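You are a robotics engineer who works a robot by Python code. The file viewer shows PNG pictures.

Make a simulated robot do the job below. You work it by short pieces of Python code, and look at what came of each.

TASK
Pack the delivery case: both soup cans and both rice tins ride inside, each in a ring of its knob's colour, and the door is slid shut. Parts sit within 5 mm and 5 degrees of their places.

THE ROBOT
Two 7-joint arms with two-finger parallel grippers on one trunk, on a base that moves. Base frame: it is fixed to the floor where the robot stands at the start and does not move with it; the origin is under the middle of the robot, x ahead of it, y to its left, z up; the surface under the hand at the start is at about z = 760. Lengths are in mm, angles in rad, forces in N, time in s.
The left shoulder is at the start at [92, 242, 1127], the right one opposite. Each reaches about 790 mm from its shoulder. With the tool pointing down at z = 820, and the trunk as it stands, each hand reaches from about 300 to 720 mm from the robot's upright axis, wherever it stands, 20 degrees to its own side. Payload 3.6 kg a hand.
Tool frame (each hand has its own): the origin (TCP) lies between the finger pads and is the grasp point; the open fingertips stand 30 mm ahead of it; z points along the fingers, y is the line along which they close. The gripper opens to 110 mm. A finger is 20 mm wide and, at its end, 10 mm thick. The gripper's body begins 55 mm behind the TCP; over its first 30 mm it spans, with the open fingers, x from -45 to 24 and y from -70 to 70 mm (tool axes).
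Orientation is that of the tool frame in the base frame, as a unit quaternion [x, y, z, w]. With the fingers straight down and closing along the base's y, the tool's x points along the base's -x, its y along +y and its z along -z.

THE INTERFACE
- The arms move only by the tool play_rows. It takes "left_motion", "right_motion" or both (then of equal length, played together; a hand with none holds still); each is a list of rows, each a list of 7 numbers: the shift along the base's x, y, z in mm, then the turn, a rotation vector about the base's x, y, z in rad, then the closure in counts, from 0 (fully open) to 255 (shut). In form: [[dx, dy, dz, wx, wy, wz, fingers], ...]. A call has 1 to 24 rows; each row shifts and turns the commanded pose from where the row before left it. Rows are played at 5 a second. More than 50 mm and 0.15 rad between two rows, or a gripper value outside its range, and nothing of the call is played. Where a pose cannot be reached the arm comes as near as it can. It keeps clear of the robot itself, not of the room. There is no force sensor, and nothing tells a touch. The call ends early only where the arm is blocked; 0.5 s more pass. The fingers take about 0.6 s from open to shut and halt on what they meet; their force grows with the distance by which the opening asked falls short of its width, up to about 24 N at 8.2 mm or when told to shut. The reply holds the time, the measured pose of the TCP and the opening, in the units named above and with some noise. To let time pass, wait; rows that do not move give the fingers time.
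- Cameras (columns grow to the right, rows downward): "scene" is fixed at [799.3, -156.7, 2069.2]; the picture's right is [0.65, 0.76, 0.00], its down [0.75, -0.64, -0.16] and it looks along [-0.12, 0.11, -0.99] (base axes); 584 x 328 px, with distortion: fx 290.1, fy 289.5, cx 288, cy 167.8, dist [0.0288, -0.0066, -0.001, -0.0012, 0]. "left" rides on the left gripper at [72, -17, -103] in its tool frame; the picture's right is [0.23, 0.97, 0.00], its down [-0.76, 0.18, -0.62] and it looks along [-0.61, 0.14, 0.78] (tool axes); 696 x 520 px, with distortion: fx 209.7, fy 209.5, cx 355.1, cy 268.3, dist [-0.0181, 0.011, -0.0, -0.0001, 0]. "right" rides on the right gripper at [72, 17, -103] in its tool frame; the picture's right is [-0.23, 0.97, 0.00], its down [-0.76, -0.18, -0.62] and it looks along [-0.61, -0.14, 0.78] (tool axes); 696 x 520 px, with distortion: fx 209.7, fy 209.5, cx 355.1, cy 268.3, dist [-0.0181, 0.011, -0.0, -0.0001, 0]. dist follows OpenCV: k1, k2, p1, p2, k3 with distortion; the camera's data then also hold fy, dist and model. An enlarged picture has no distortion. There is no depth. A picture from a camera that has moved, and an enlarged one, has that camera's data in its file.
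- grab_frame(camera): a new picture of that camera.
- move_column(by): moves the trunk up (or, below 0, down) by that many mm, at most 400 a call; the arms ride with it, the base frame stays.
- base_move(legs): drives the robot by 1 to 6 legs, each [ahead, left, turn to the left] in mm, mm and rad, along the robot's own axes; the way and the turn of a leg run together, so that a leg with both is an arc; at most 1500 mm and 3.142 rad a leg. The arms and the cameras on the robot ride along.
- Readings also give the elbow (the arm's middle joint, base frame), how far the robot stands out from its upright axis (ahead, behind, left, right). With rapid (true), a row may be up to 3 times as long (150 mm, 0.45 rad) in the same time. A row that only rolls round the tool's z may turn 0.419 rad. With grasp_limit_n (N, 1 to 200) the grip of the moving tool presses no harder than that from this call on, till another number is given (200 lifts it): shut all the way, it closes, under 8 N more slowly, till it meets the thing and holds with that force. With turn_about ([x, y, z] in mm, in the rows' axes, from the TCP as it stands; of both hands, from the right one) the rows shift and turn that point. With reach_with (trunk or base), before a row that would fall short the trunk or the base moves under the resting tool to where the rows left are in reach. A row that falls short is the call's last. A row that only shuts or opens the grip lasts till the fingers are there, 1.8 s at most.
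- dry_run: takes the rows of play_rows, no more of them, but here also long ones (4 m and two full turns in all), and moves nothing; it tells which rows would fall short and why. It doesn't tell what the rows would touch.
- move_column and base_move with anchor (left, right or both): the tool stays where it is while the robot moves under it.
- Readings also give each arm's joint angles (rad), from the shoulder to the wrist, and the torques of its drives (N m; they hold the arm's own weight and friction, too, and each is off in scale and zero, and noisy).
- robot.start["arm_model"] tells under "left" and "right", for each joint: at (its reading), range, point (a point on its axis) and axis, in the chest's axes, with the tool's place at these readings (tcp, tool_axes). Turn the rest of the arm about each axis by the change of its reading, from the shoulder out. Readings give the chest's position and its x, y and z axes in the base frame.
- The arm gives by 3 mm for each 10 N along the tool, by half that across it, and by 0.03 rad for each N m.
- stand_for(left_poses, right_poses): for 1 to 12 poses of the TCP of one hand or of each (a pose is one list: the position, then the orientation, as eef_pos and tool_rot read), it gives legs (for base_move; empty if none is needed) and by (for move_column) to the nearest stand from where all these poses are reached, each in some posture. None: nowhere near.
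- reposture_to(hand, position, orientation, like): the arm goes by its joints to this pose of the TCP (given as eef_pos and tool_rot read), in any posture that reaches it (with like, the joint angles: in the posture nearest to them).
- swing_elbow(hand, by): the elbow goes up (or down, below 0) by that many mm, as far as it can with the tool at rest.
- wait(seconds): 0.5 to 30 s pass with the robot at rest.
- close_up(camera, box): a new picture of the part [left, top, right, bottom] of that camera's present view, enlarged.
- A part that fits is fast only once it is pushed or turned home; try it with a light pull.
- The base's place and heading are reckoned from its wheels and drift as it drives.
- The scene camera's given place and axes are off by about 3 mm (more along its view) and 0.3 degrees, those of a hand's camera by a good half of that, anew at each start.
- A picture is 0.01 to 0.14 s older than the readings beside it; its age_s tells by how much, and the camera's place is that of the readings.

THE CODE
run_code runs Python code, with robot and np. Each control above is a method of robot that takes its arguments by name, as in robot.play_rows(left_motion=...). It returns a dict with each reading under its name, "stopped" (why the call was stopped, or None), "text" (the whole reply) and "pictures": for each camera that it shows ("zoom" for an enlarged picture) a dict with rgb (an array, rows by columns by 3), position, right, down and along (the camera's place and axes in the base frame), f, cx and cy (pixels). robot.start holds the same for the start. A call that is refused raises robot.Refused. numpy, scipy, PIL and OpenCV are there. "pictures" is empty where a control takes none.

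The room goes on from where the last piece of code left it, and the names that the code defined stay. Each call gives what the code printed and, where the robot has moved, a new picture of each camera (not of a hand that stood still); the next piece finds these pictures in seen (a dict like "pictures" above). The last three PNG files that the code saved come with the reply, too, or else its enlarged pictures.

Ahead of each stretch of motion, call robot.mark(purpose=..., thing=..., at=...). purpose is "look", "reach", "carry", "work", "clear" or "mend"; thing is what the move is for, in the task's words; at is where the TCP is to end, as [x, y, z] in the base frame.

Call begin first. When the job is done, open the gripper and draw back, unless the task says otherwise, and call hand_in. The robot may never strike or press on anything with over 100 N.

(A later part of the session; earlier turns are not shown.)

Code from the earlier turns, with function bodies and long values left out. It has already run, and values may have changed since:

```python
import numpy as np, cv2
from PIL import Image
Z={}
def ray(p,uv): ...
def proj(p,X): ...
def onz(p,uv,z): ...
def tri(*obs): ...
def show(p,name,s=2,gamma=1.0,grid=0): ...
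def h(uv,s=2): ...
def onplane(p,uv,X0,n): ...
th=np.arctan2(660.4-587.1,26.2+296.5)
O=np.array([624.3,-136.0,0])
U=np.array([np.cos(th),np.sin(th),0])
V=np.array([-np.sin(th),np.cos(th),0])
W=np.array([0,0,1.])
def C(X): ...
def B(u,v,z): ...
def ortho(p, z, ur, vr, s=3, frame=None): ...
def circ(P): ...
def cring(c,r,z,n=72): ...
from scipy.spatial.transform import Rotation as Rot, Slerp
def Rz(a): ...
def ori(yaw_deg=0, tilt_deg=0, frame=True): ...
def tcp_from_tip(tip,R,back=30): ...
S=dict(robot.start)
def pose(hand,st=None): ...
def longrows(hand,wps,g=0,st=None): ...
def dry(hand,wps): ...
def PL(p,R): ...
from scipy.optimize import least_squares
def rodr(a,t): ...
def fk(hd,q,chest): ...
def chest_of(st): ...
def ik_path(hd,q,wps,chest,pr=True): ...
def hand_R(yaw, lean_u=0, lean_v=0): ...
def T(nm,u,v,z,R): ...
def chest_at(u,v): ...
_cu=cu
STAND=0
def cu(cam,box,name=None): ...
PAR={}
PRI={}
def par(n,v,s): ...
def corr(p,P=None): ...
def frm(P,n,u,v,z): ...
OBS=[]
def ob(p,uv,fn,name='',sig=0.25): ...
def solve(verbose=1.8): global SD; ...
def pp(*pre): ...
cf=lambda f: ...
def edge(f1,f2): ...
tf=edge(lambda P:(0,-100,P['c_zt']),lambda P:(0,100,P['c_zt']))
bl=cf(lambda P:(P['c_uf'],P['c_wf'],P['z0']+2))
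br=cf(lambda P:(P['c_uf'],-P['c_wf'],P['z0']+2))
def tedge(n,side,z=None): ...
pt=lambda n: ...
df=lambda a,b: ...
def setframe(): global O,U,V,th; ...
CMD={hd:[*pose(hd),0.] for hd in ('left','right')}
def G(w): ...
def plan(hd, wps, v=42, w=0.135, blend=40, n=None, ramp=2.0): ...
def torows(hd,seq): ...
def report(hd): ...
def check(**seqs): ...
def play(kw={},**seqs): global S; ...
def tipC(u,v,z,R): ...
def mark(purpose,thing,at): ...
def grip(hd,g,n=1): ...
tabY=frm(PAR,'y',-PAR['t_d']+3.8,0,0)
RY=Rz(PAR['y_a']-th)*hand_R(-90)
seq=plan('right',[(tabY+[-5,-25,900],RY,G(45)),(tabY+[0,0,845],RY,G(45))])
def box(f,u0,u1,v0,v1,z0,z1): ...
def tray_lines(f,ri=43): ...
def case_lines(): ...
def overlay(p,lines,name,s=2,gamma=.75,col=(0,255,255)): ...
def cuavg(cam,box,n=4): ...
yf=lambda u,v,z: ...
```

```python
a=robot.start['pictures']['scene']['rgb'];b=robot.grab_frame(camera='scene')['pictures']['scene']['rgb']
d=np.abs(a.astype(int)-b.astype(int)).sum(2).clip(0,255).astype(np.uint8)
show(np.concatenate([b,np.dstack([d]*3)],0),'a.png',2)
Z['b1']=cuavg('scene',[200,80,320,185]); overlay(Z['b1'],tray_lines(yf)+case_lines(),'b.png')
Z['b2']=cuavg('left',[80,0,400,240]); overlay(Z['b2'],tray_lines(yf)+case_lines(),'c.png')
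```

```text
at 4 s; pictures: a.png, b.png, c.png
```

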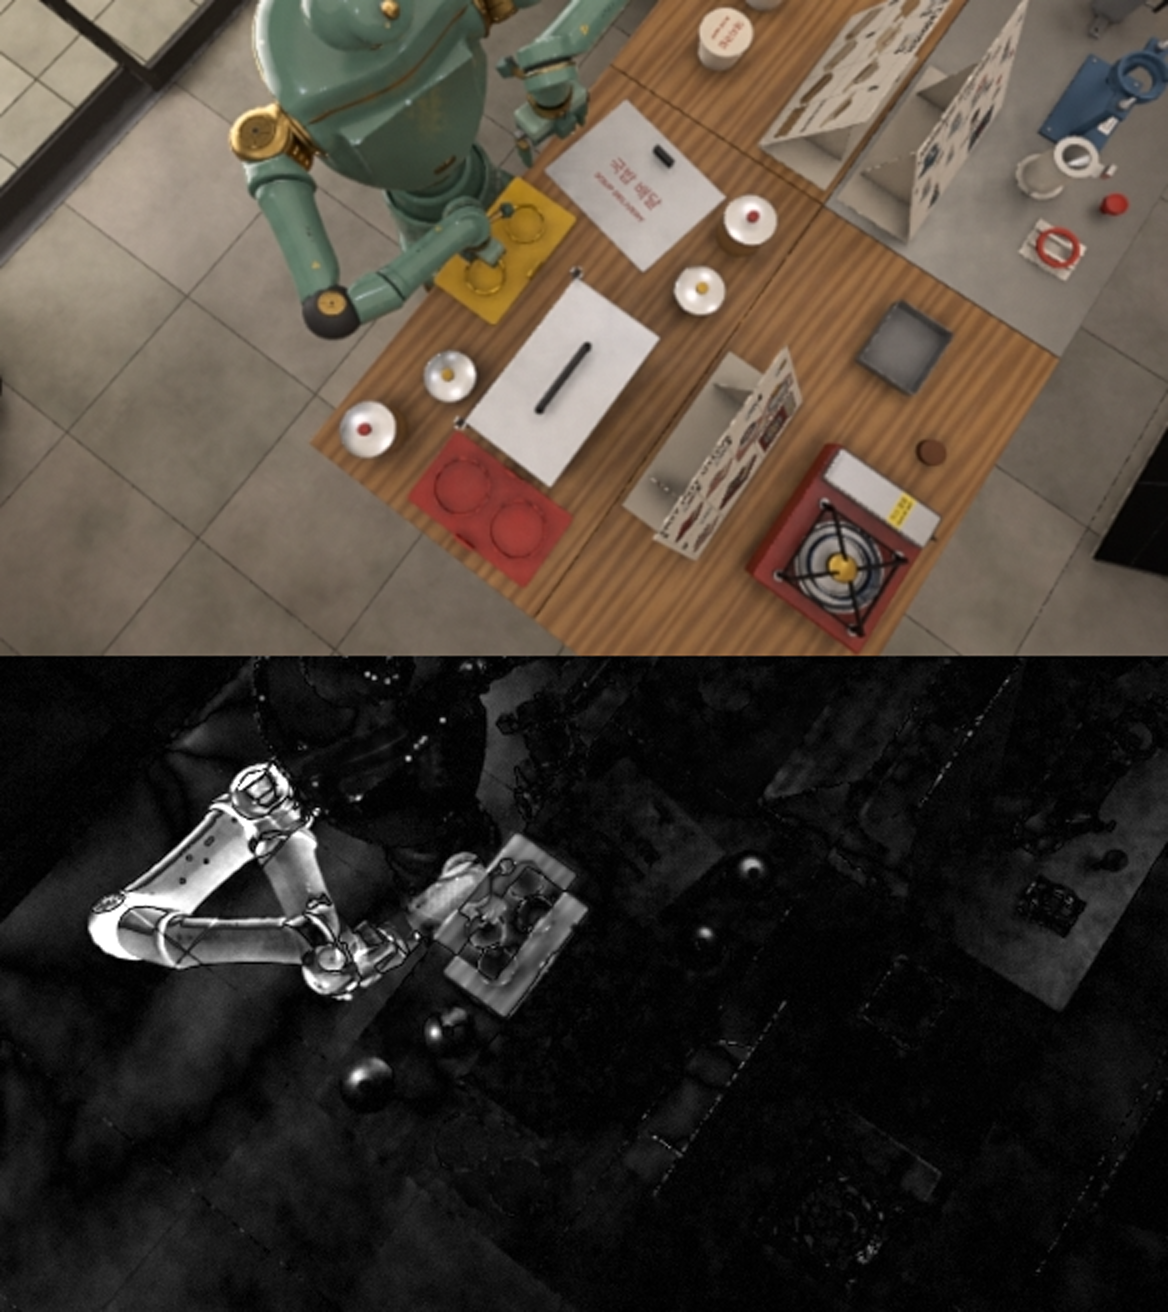

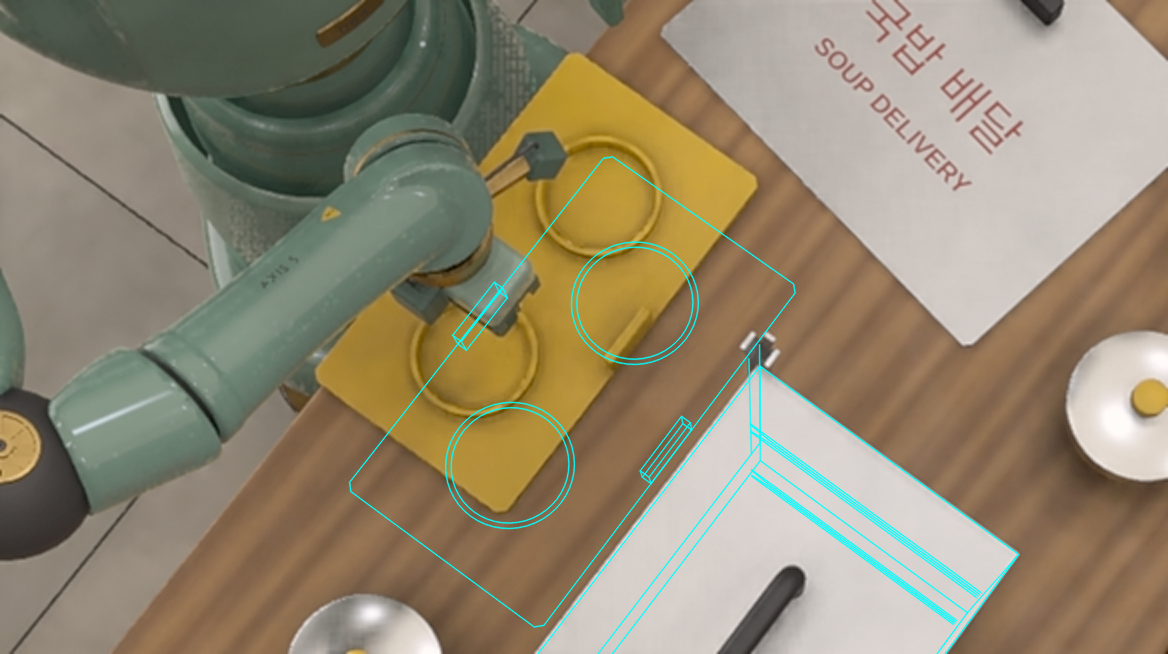

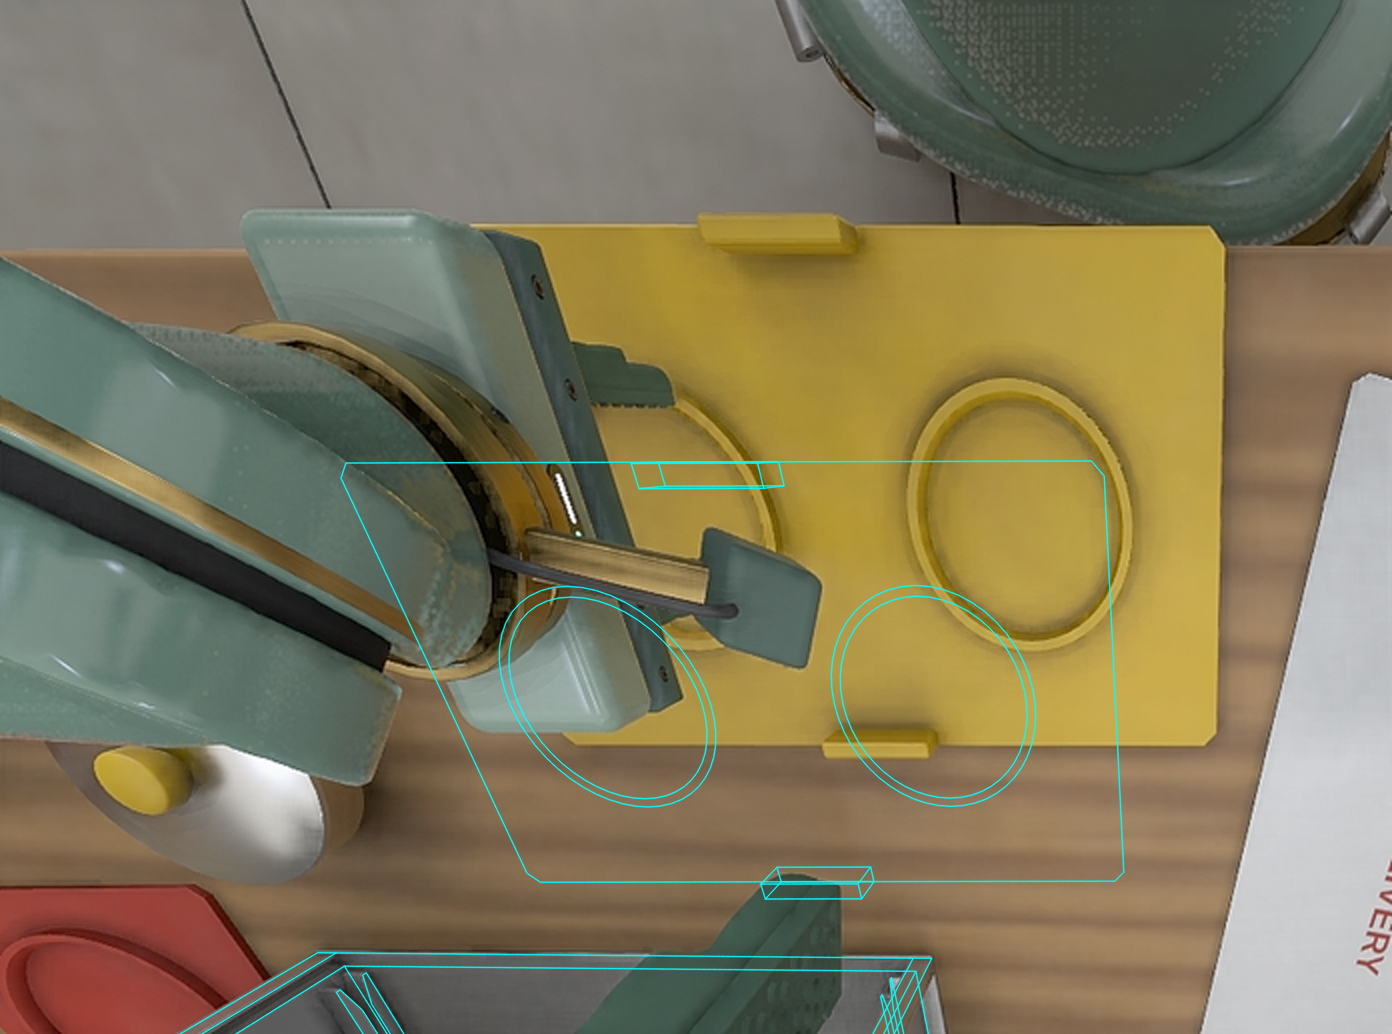

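```python
for n,v,s in [('y2_x',382,30),('y2_y',-5,30),('y2_a',.232,.1),('t_rv',76,3),('t_rh',10,3),('t_ro',47,3)]: par(n,v,s)
for p,side,pts in [(Z['b2'],'near',[(500,226),(1200,227)]),(Z['b2'],'far',[(600,744),(1195,744)]),(Z['b2'],'left',[(1225,260),(1217,720)]),
                   (Z['b1'],'near',[(322,363),(565,60)]),(Z['b1'],'far',[(510,507),(753,192)]),(Z['b1'],'left',[(590,58),(750,173)]),(Z['b1'],'right',[(322,385),(488,508)]),
                   (Z['a1'],'near',[(2,343),(283,902)]),(Z['a1'],'far',[(1018,2),(898,965)])]:
    for uv in pts: ob(p,h(uv),tedge('y2',side),'y2'+side,.4)
def tabpt(n,far,du,sv,top): # du 0 outer face,1 inner face
    s=1 if far else -1
    return lambda P: frm(P,n,s*(P['t_d']-du*P['t_k']),sv*P['t_l'],P['z0']+P['t_t']+top*P['t_h'])
for p,uv,a in [(Z['a1'],(28,511),(0,0,1,1)),(Z['a1'],(163,755),(0,0,-1,1)),(Z['a1'],(102,488),(0,1,1,0)),(Z['a1'],(213,713),(0,1,-1,0)),
               (Z['a1'],(1066,202),(1,0,1,1)),(Z['a1'],(1010,556),(1,0,-1,1)),(Z['a1'],(955,233),(1,1,1,0)),(Z['a1'],(922,540),(1,1,-1,0)),
               (Z['b2'],(698,214),(0,0,-1,1)),(Z['b2'],(836,214),(0,0,1,1)),(Z['b2'],(857,253),(0,1,1,0)),(Z['b2'],(825,757),(1,0,-1,1)),(Z['b2'],(934,757),(1,0,1,1))]:
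    ob(p,h(uv),tabpt('y2',*a),'y2tab',.6)
ob(Z['a2'],h((1279,144)),bl,'bl',.6)
ob(Z['a2'],h((948,780)),edge(lambda P:(P['c_uf'],-150,P['z0']+2),lambda P:(P['c_uf'],150,P['z0']+2)),'floor edge',.6)
solve(); pp('left');pp('right');pp('c_','z0');pp('y2_','t_'); setframe()
yf=lambda u,v,z:frm(PAR,'y2',u,v,PAR['z0']+PAR['t_t']+z)
overlay(Z['a1'],tray_lines(yf)+case_lines(),'a.png')
tabY=frm(PAR,'y2',-PAR['t_d']+3.8,0,0); print(tabY,C(tabY))
RY=Rz(PAR['y2_a']-th)*hand_R(-90)
zt=PAR['z0']+PAR['t_t']
seq=plan('right',[(tabY+[0,0,zt+72],RY,G(45)),(tabY+[0,0,zt+33.5],RY,G(36))],v=30,blend=20)
check(right=seq)
dry('right',[(tabY+[0,0,840],RY),(tabY+[0,0,797],RY),(tabY+[0,0,900],RY),(B(-215,0,955),RY),(B(-105,0,955),RY)])
```

```text
rms 0.69
  res chBLi right [-1.1 -1.9]
  res chBRi left [ 2.1 -2.1]
  res yright right [1.9 0. ]
  res tab left [ 0.8 -1.7]
  res y2tab right [-2.  -0.2]
  res y2tab right [ 2.3 -0.5]
  res y2tab right [-1.2 -2.3]
  res y2tab right [-1.8  1. ]
  res bl right [2.3 1.4]
  res floor edge right [-3.3  0. ]
left_t0=1.5±1.0, left_r0=-0.0015±0.0012, left_t1=-1.5±1.0, left_r1=0.0003±0.0017, left_t2=-2.2±1.1, left_r2=0.0021±0.0018
right_t0=-0.5±0.7, right_r0=-0.0002±0.0010, right_t1=-0.3±1.0, right_r1=0.0031±0.0017, right_t2=0.2±1.0, right_r2=0.0031±0.0018
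c_x=622.0±0.5, c_y=-136.4±0.6, c_a=0.2192±0.0024, z0=756.9±1.5, c_wt=165.2±0.5, c_zt=1026.4±1.3, c_D=188.6±0.9, c_uf=-8.3±0.3, c_wf=176.0±0.5, c_ci=165.4±0.5, c_ur=2.2±0.5, c_ra=151.4281±0.6214, c_wb=161.9±0.7, c_g1=775.0±1.6, c_g2=919.1±1.4, c_mo=11.7±0.2, c_mi=8.8±0.2, c_gap=3.7±0.3, c_fl=18.0±0.6, c_fz=1043.0±10.0, c_fu1=-16.0±10.0, c_fu2=4.0±10.0, c_fv=183.0±10.0
t_w=160.1±0.4, t_d=89.6±0.2, t_t=6.8±0.7, t_ch=5.0±2.0, t_h=22.3±0.4, t_l=24.4±0.1, t_k=6.6±0.2, y2_x=375.6±0.5, y2_y=-12.9±0.6, y2_a=0.2297±0.0022, t_rv=76.0000±3.0000, t_rh=10.0000±3.0000, t_ro=47.0000±3.0000
[292.  -32.4   0. ] [-299.5  173.3    0. ]
right 7 rows: every row is in reach
every row is in reach
at 4 s; pictures: scene, a.png
```

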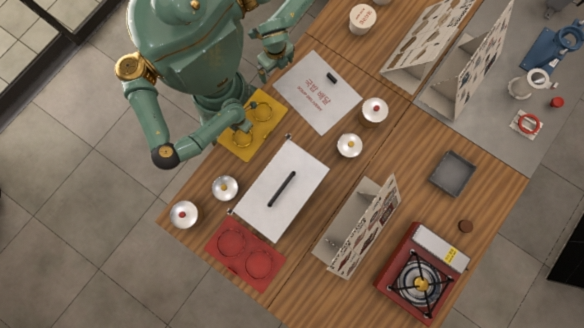

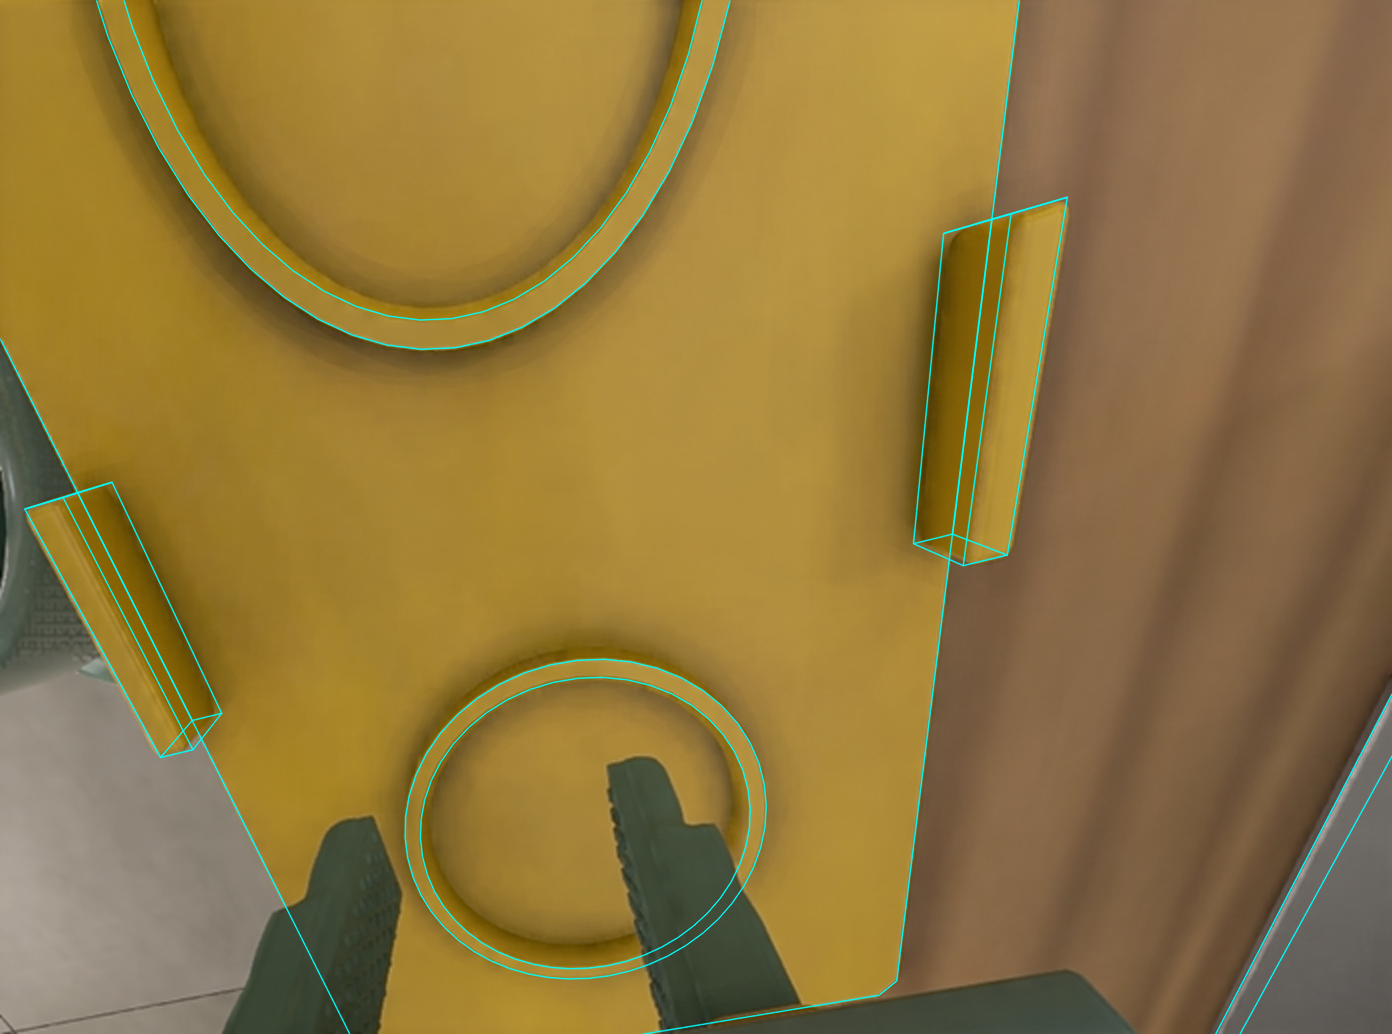

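```python
tabY=frm(PAR,'y2',-PAR['t_d']+3.4,0,0)
seq=plan('right',[(tabY+[0,0,zt+68],RY,G(45)),(tabY+[0,0,zt+33],RY,G(36))],v=30,blend=15)
mark('reach','yellow tray',seq[-1][0]); play(right=seq)
Z['c1']=cuavg('right',[220,100,600,390]); overlay(Z['c1'],tray_lines(yf)+case_lines(),'a.png')
```

```text
right tip C [-298.   174.2  766.4] err [ 1.9  0.9 -0.3] rot err mrad [-1.2 -1.6 -1.5] w 35.9 elbow [-248.  -96. 1082.] q [1.665, 0.216, -2.011, 2.208, -2.386, 1.513, -0.168] tq [7.65, -0.1, 3.63, 2.43, 0.04, -0.07, -0.16]
chest [73.9, 0.5, 1131.2] t 6.0
at 6 s; pictures: scene, right, a.png
```

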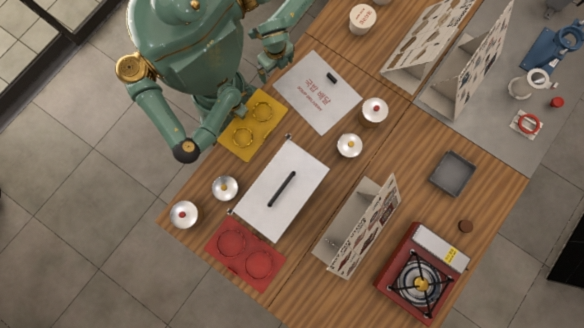

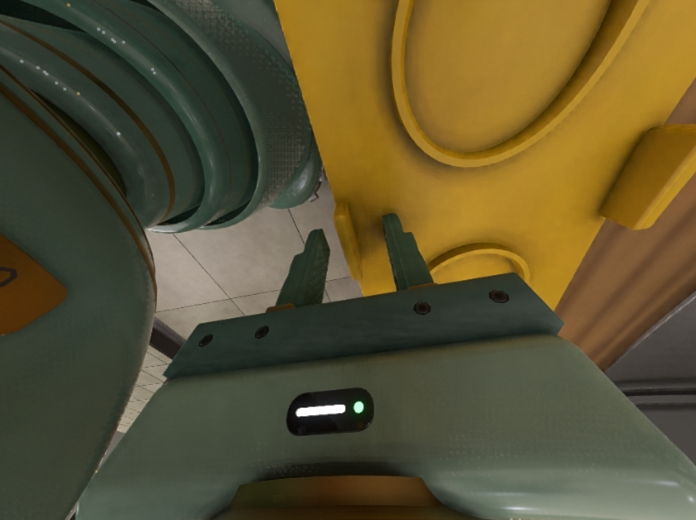

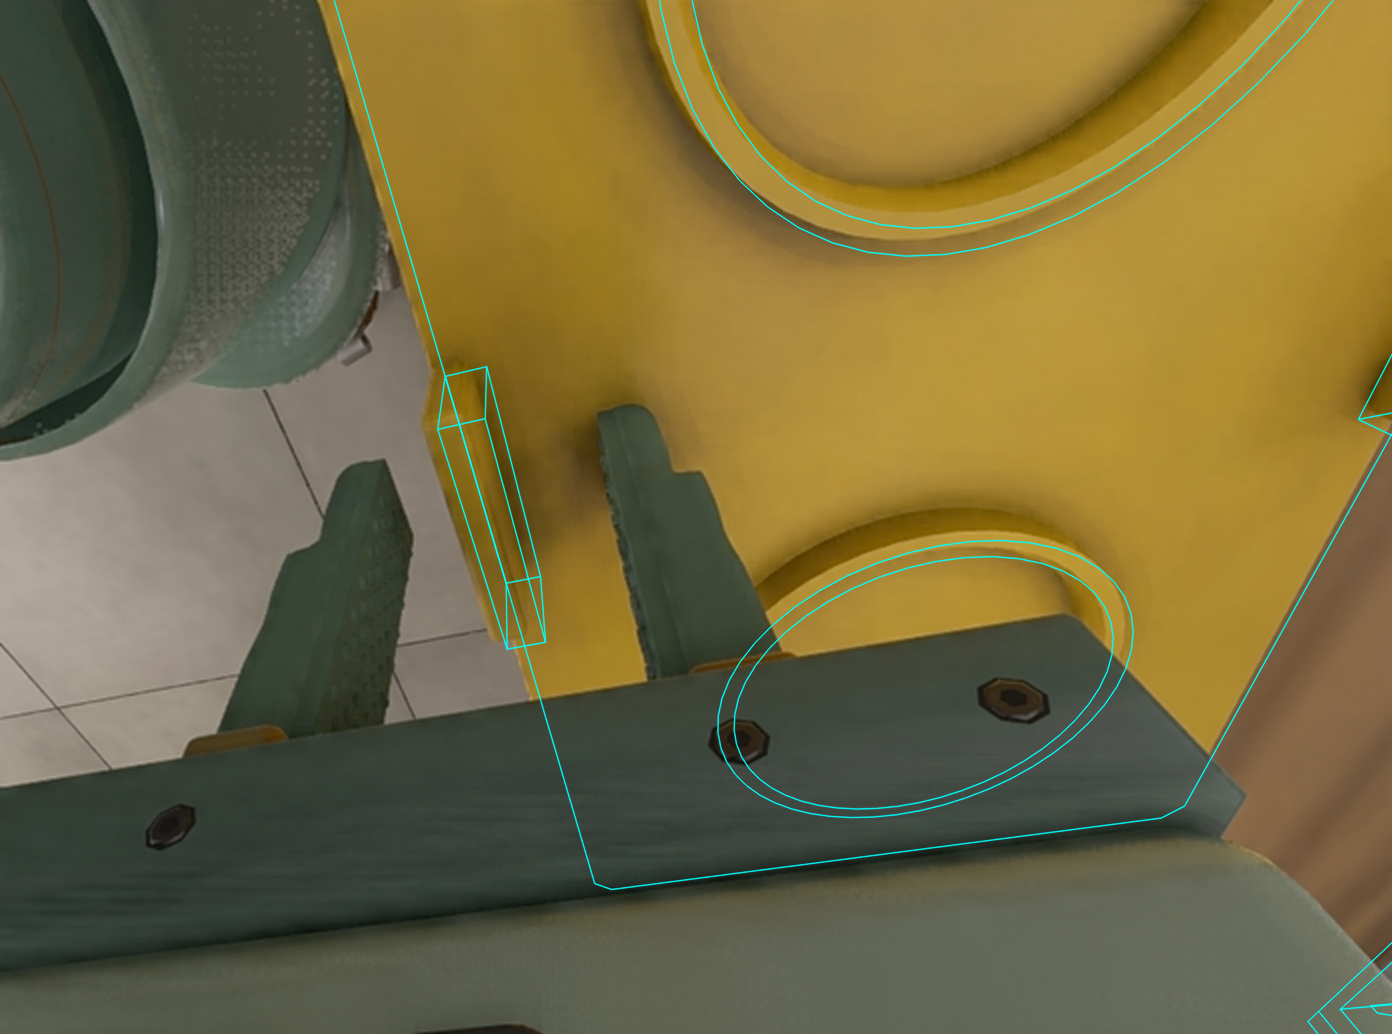

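```python
for i in range(4):
    r=robot.grab_frame(camera='right'); print({k:r[k] for k in r if k in('right_eef_pos','right_tool_rot','clock')}, r['pictures']['right']['position'], r['pictures']['right']['along']*1000)
print(r['text'])
def camrel(p,hd,st=None):
    P,R=pose(hd,st); return R.inv().apply(p['position']-P), R.inv().apply(p['along'])*1000
print(camrel(Z['c1'],'right'),camrel(robot.start['pictures']['right'],'right',robot.start),camrel(robot.start['pictures']['left'],'left',robot.start))
print(C(fk('right',S['right_joint angles'],chest_of(S))[0]),C(pose('right')[0]),C(CMD['right'][0]))
Z['c2']=cuavg('left',[180,30,380,180]); overlay(Z['c2'],tray_lines(yf)+case_lines(),'a.png')
```

```text
{} [293.2  44.9 898.7] [  -1.1 -625.  -780.7]
{} [293.2  44.9 898.7] [  -1.1 -625.  -780.7]
{} [293.2  44.9 898.7] [  -1.1 -625.  -780.7]
{} [293.2  44.9 898.7] [  -1.1 -625.  -780.7]
taken
(array([  74. ,   17.3, -102.4]), array([-607.3, -143.4,  781.5])) (array([  72.8,   18.5, -102.3]), array([-605.8, -142.1,  782.8])) (array([  72.1,  -16.4, -101.5]), array([-606.5,  140.6,  782.5]))
[-298.3  174.7  796.3] [-298.   174.2  796.4] [-299.9  173.3  796.7]
at 6 s; pictures: a.png
```

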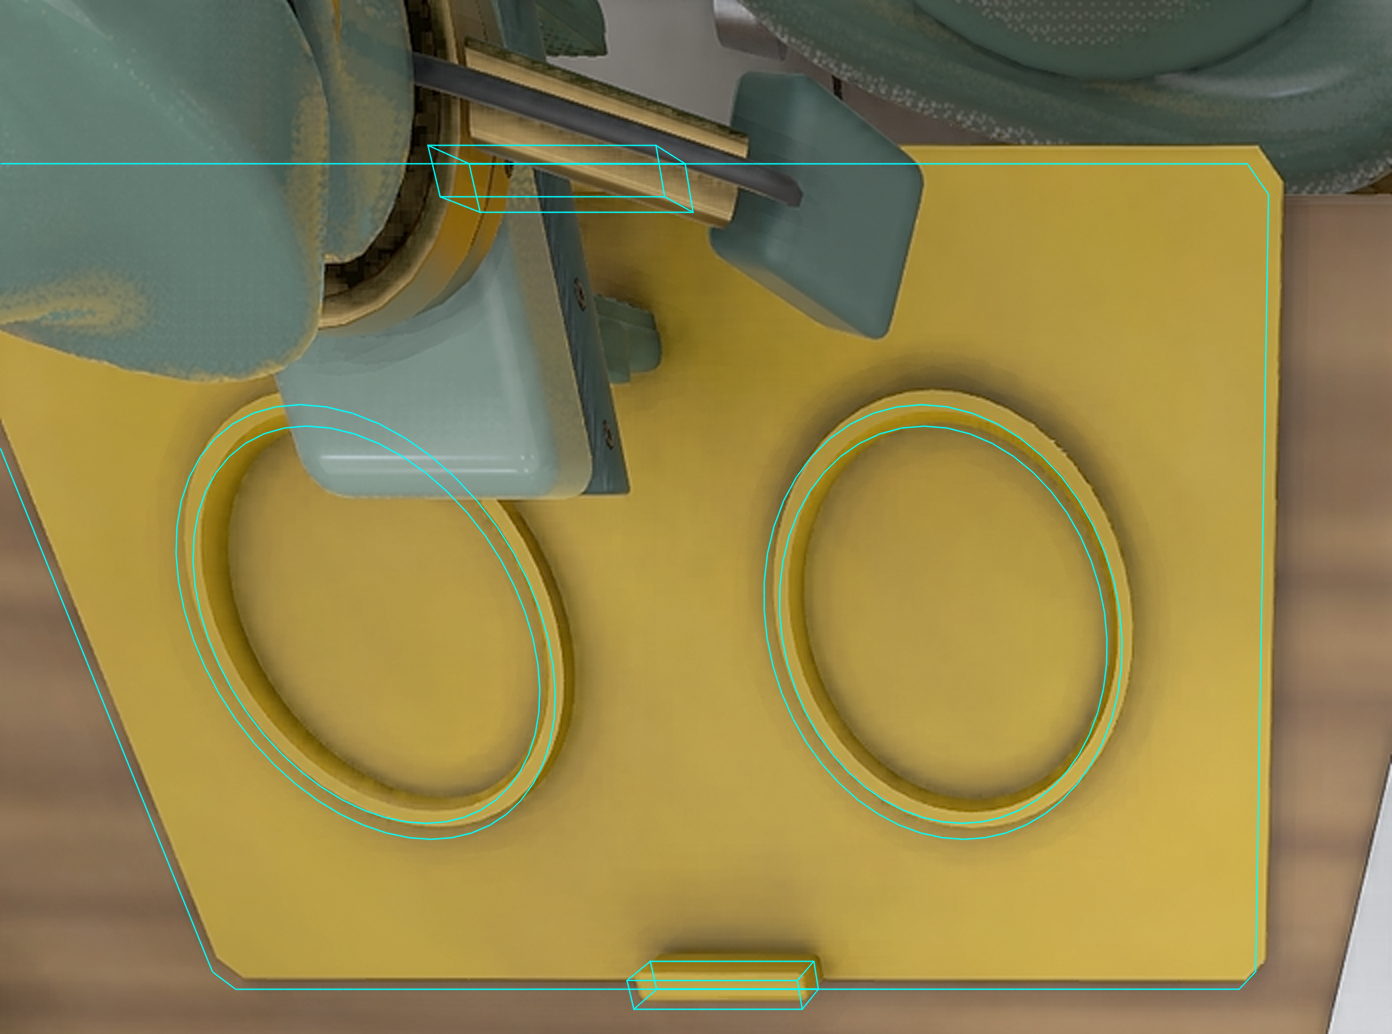

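```python
CR={'left':[camrel(robot.start['pictures']['left'],'left',robot.start)[0]],'right':[camrel(Z['c1'],'right')[0],camrel(robot.start['pictures']['right'],'right',robot.start)[0]]}
p=CMD['right'][0]-4.0*U+0.8*V
mark('reach','yellow tray',p)
play(right=[(p,RY,G(20)),(p,RY,255),(p,RY,255),(p,RY,255)])
if 2<S['right_grip_width']<9:
    seq=plan('right',[(p+[0,0,30],RY,255),(p+[0,0,70]+10*U-10*V,RY,255)],v=22)
    mark('carry','yellow tray',B(-105,0,955)); play(right=seq)
```

```text
right tip C [-301.7  174.1  765.5] err [ 2.3 -0.  -1.2] rot err mrad [-1.6  1.2 -1.5] w 7.7 elbow [-250.  -94. 1082.] q [1.663, 0.213, -2.012, 2.218, -2.393, 1.518, -0.155] tq [8.2, -0.25, 3.89, 2.24, -0.09, 0.26, -0.12]
chest [73.9, 0.5, 1131.2] t 7.9
right tip C [-294.3  163.9  838.2] err [-0.4 -0.2  1.5] rot err mrad [ 1.2  1.6 -1.5] w 7.7 elbow [-254. -114. 1129.] q [1.81, 0.283, -1.869, 2.307, -2.211, 1.59, -0.23] tq [9.38, 0.67, 4.82, 1.31, -0.51, -0.16, -0.14]
chest [74.2, 0.5, 1131.1] t 9.7
at 10 s; pictures: scene, right
```

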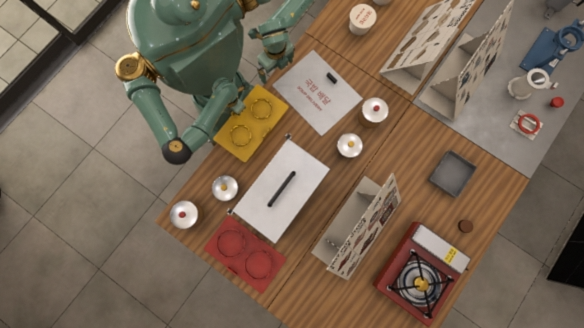

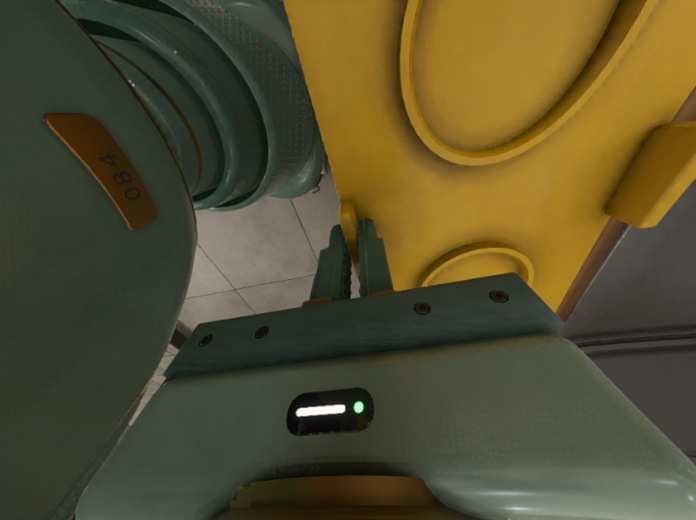

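```python
RI=hand_R(-90)
seq=plan('right',[(B(-262,85,925),RI),(B(-232,5,954.5),RI),(B(-203,0,954.5),RI)],v=32,ramp=2.5)
if check(right=seq):
    play(right=seq)
    Z['d1']=cuavg('left',[0,60,380,345]); Z['d2']=cuavg('right',[260,0,696,340]); Z['d3']=cuavg('scene',[180,105,320,225])
    CR['right'].append(camrel(Z['d2'],'right')[0])
    P_,R_=pose('right')
    gf=lambda u,v,z:B(-203+86.2+u,v,921.7+z)
    for k,n in zip(('d1','d2','d3'),'abc'): overlay(Z[k],tray_lines(gf)+case_lines(),n+'.png')
```

```text
right 10 rows: every row is in reach
right tip C [-202.9   -0.8  925.5] err [ 0.3 -0.7  1. ] rot err mrad [-3.4  5.3  3.3] w 7.7 elbow [-361. -236. 1194.] q [2.098, 0.798, -1.883, 2.147, -1.92, 1.663, -0.997] tq [10.17, -2.1, 5.75, -1.62, -0.32, -0.2, -0.15]
chest [74.3, 0.3, 1131.2] t 12.6
at 13 s; pictures: scene, right, a.png, b.png, c.png
```

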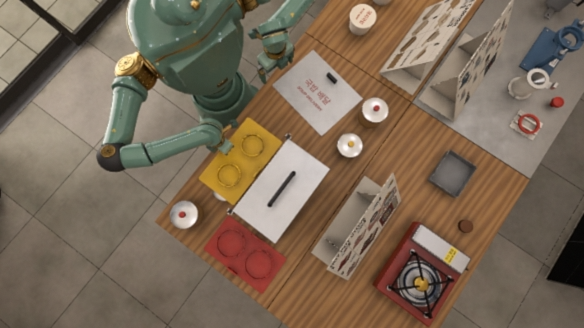

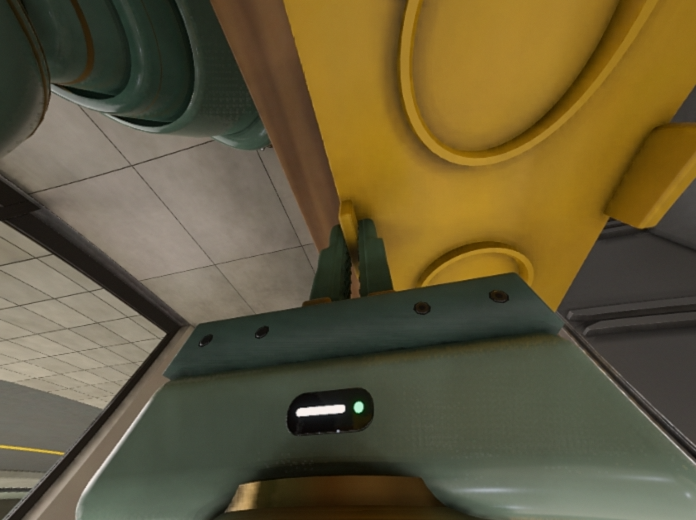

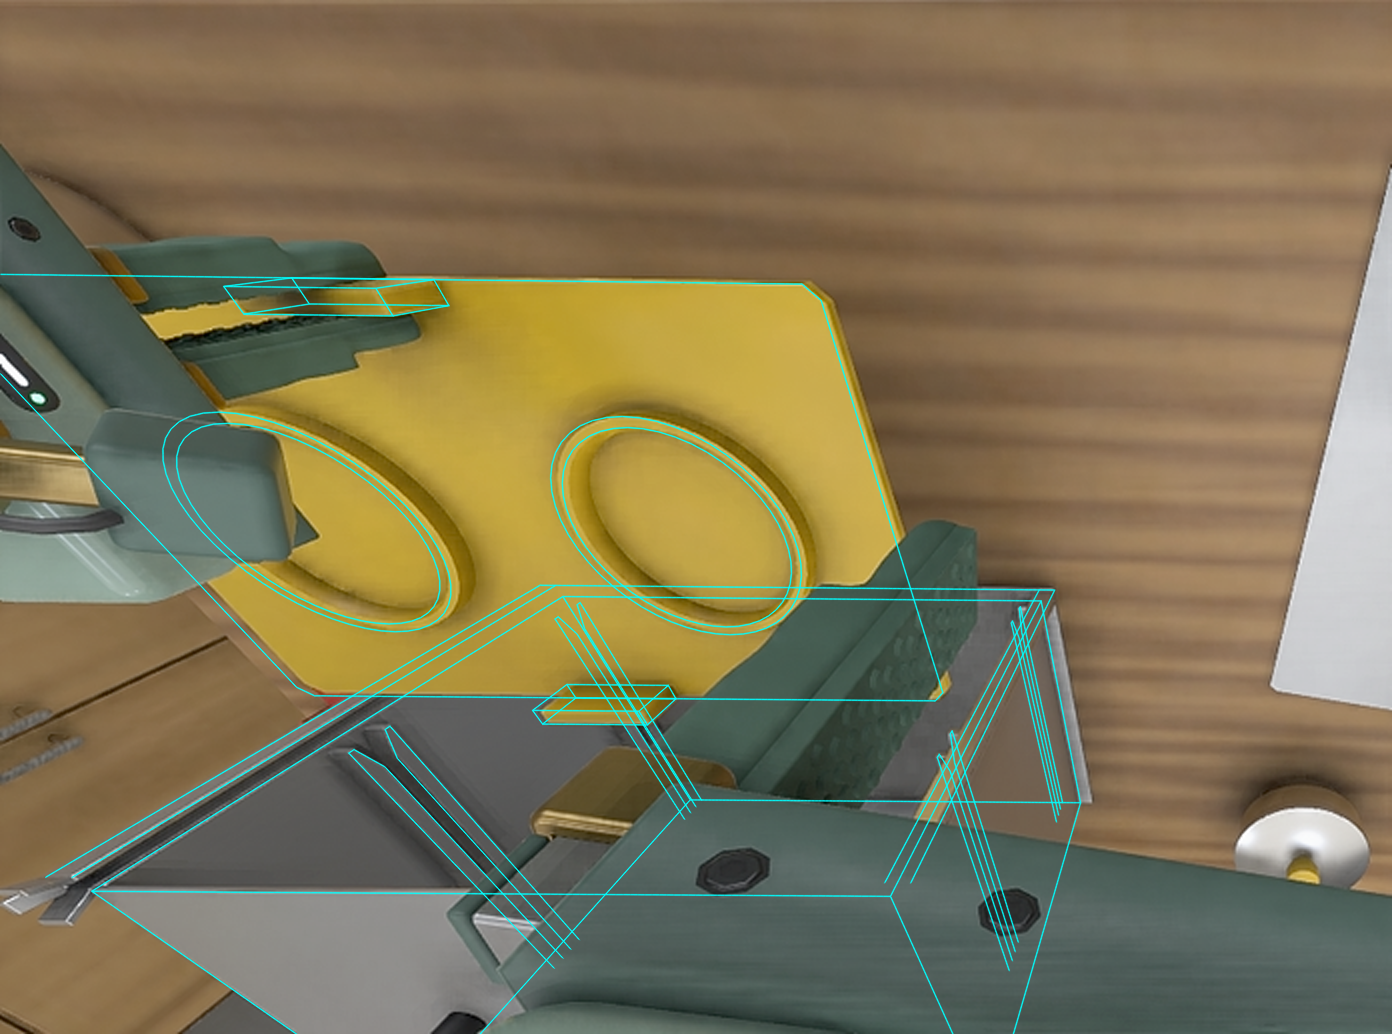

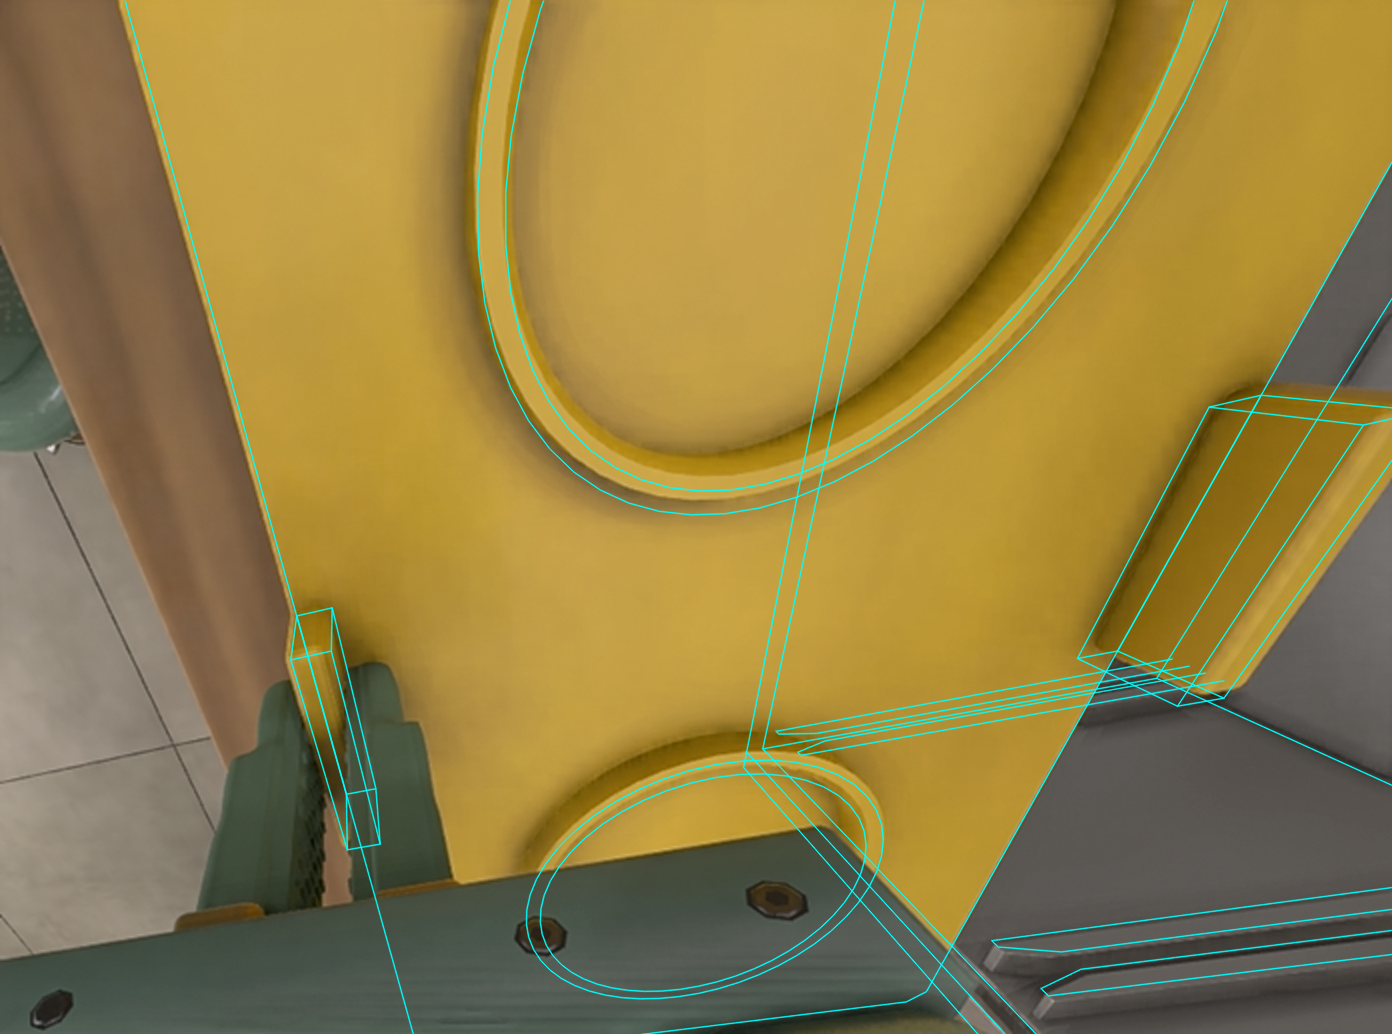

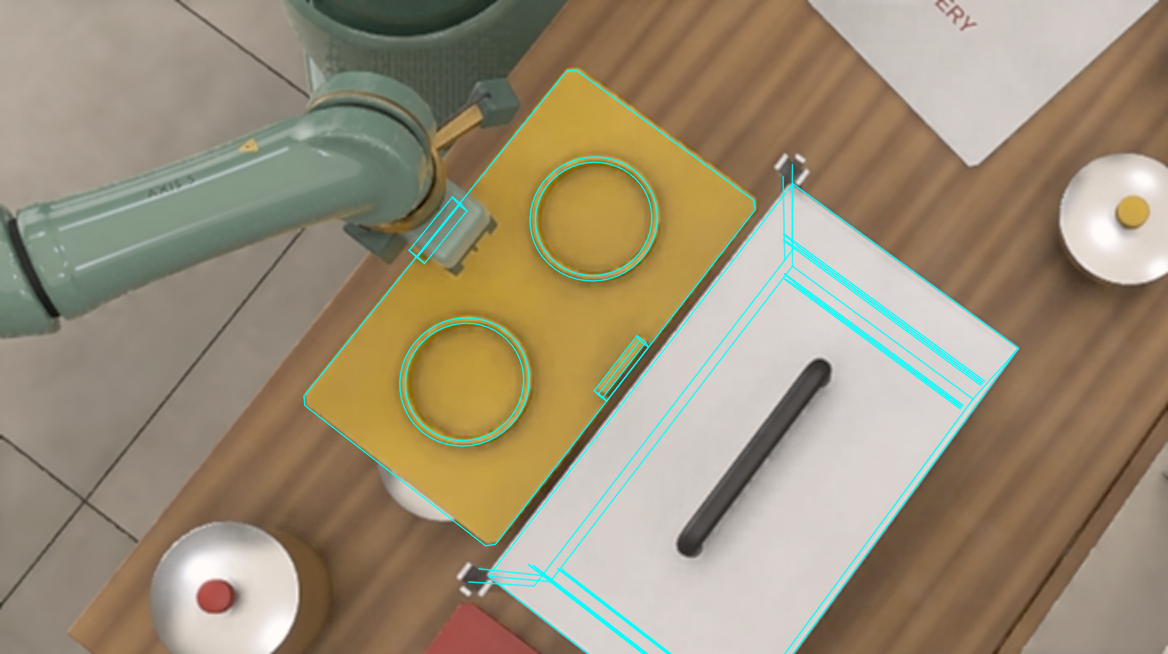

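```python
Z['d4']=cuavg('left',[50,215,166,302]); show(Z['d4'],'a.png',2,.6)
Z['d5']=cuavg('left',[200,120,316,280]); show(Z['d5'],'b.png',2,.6)
Z['d6']=cuavg('right',[545,195,696,345]); show(Z['d6'],'c.png',2,.55)
```

```text
at 13 s; pictures: a.png, b.png, c.png
```

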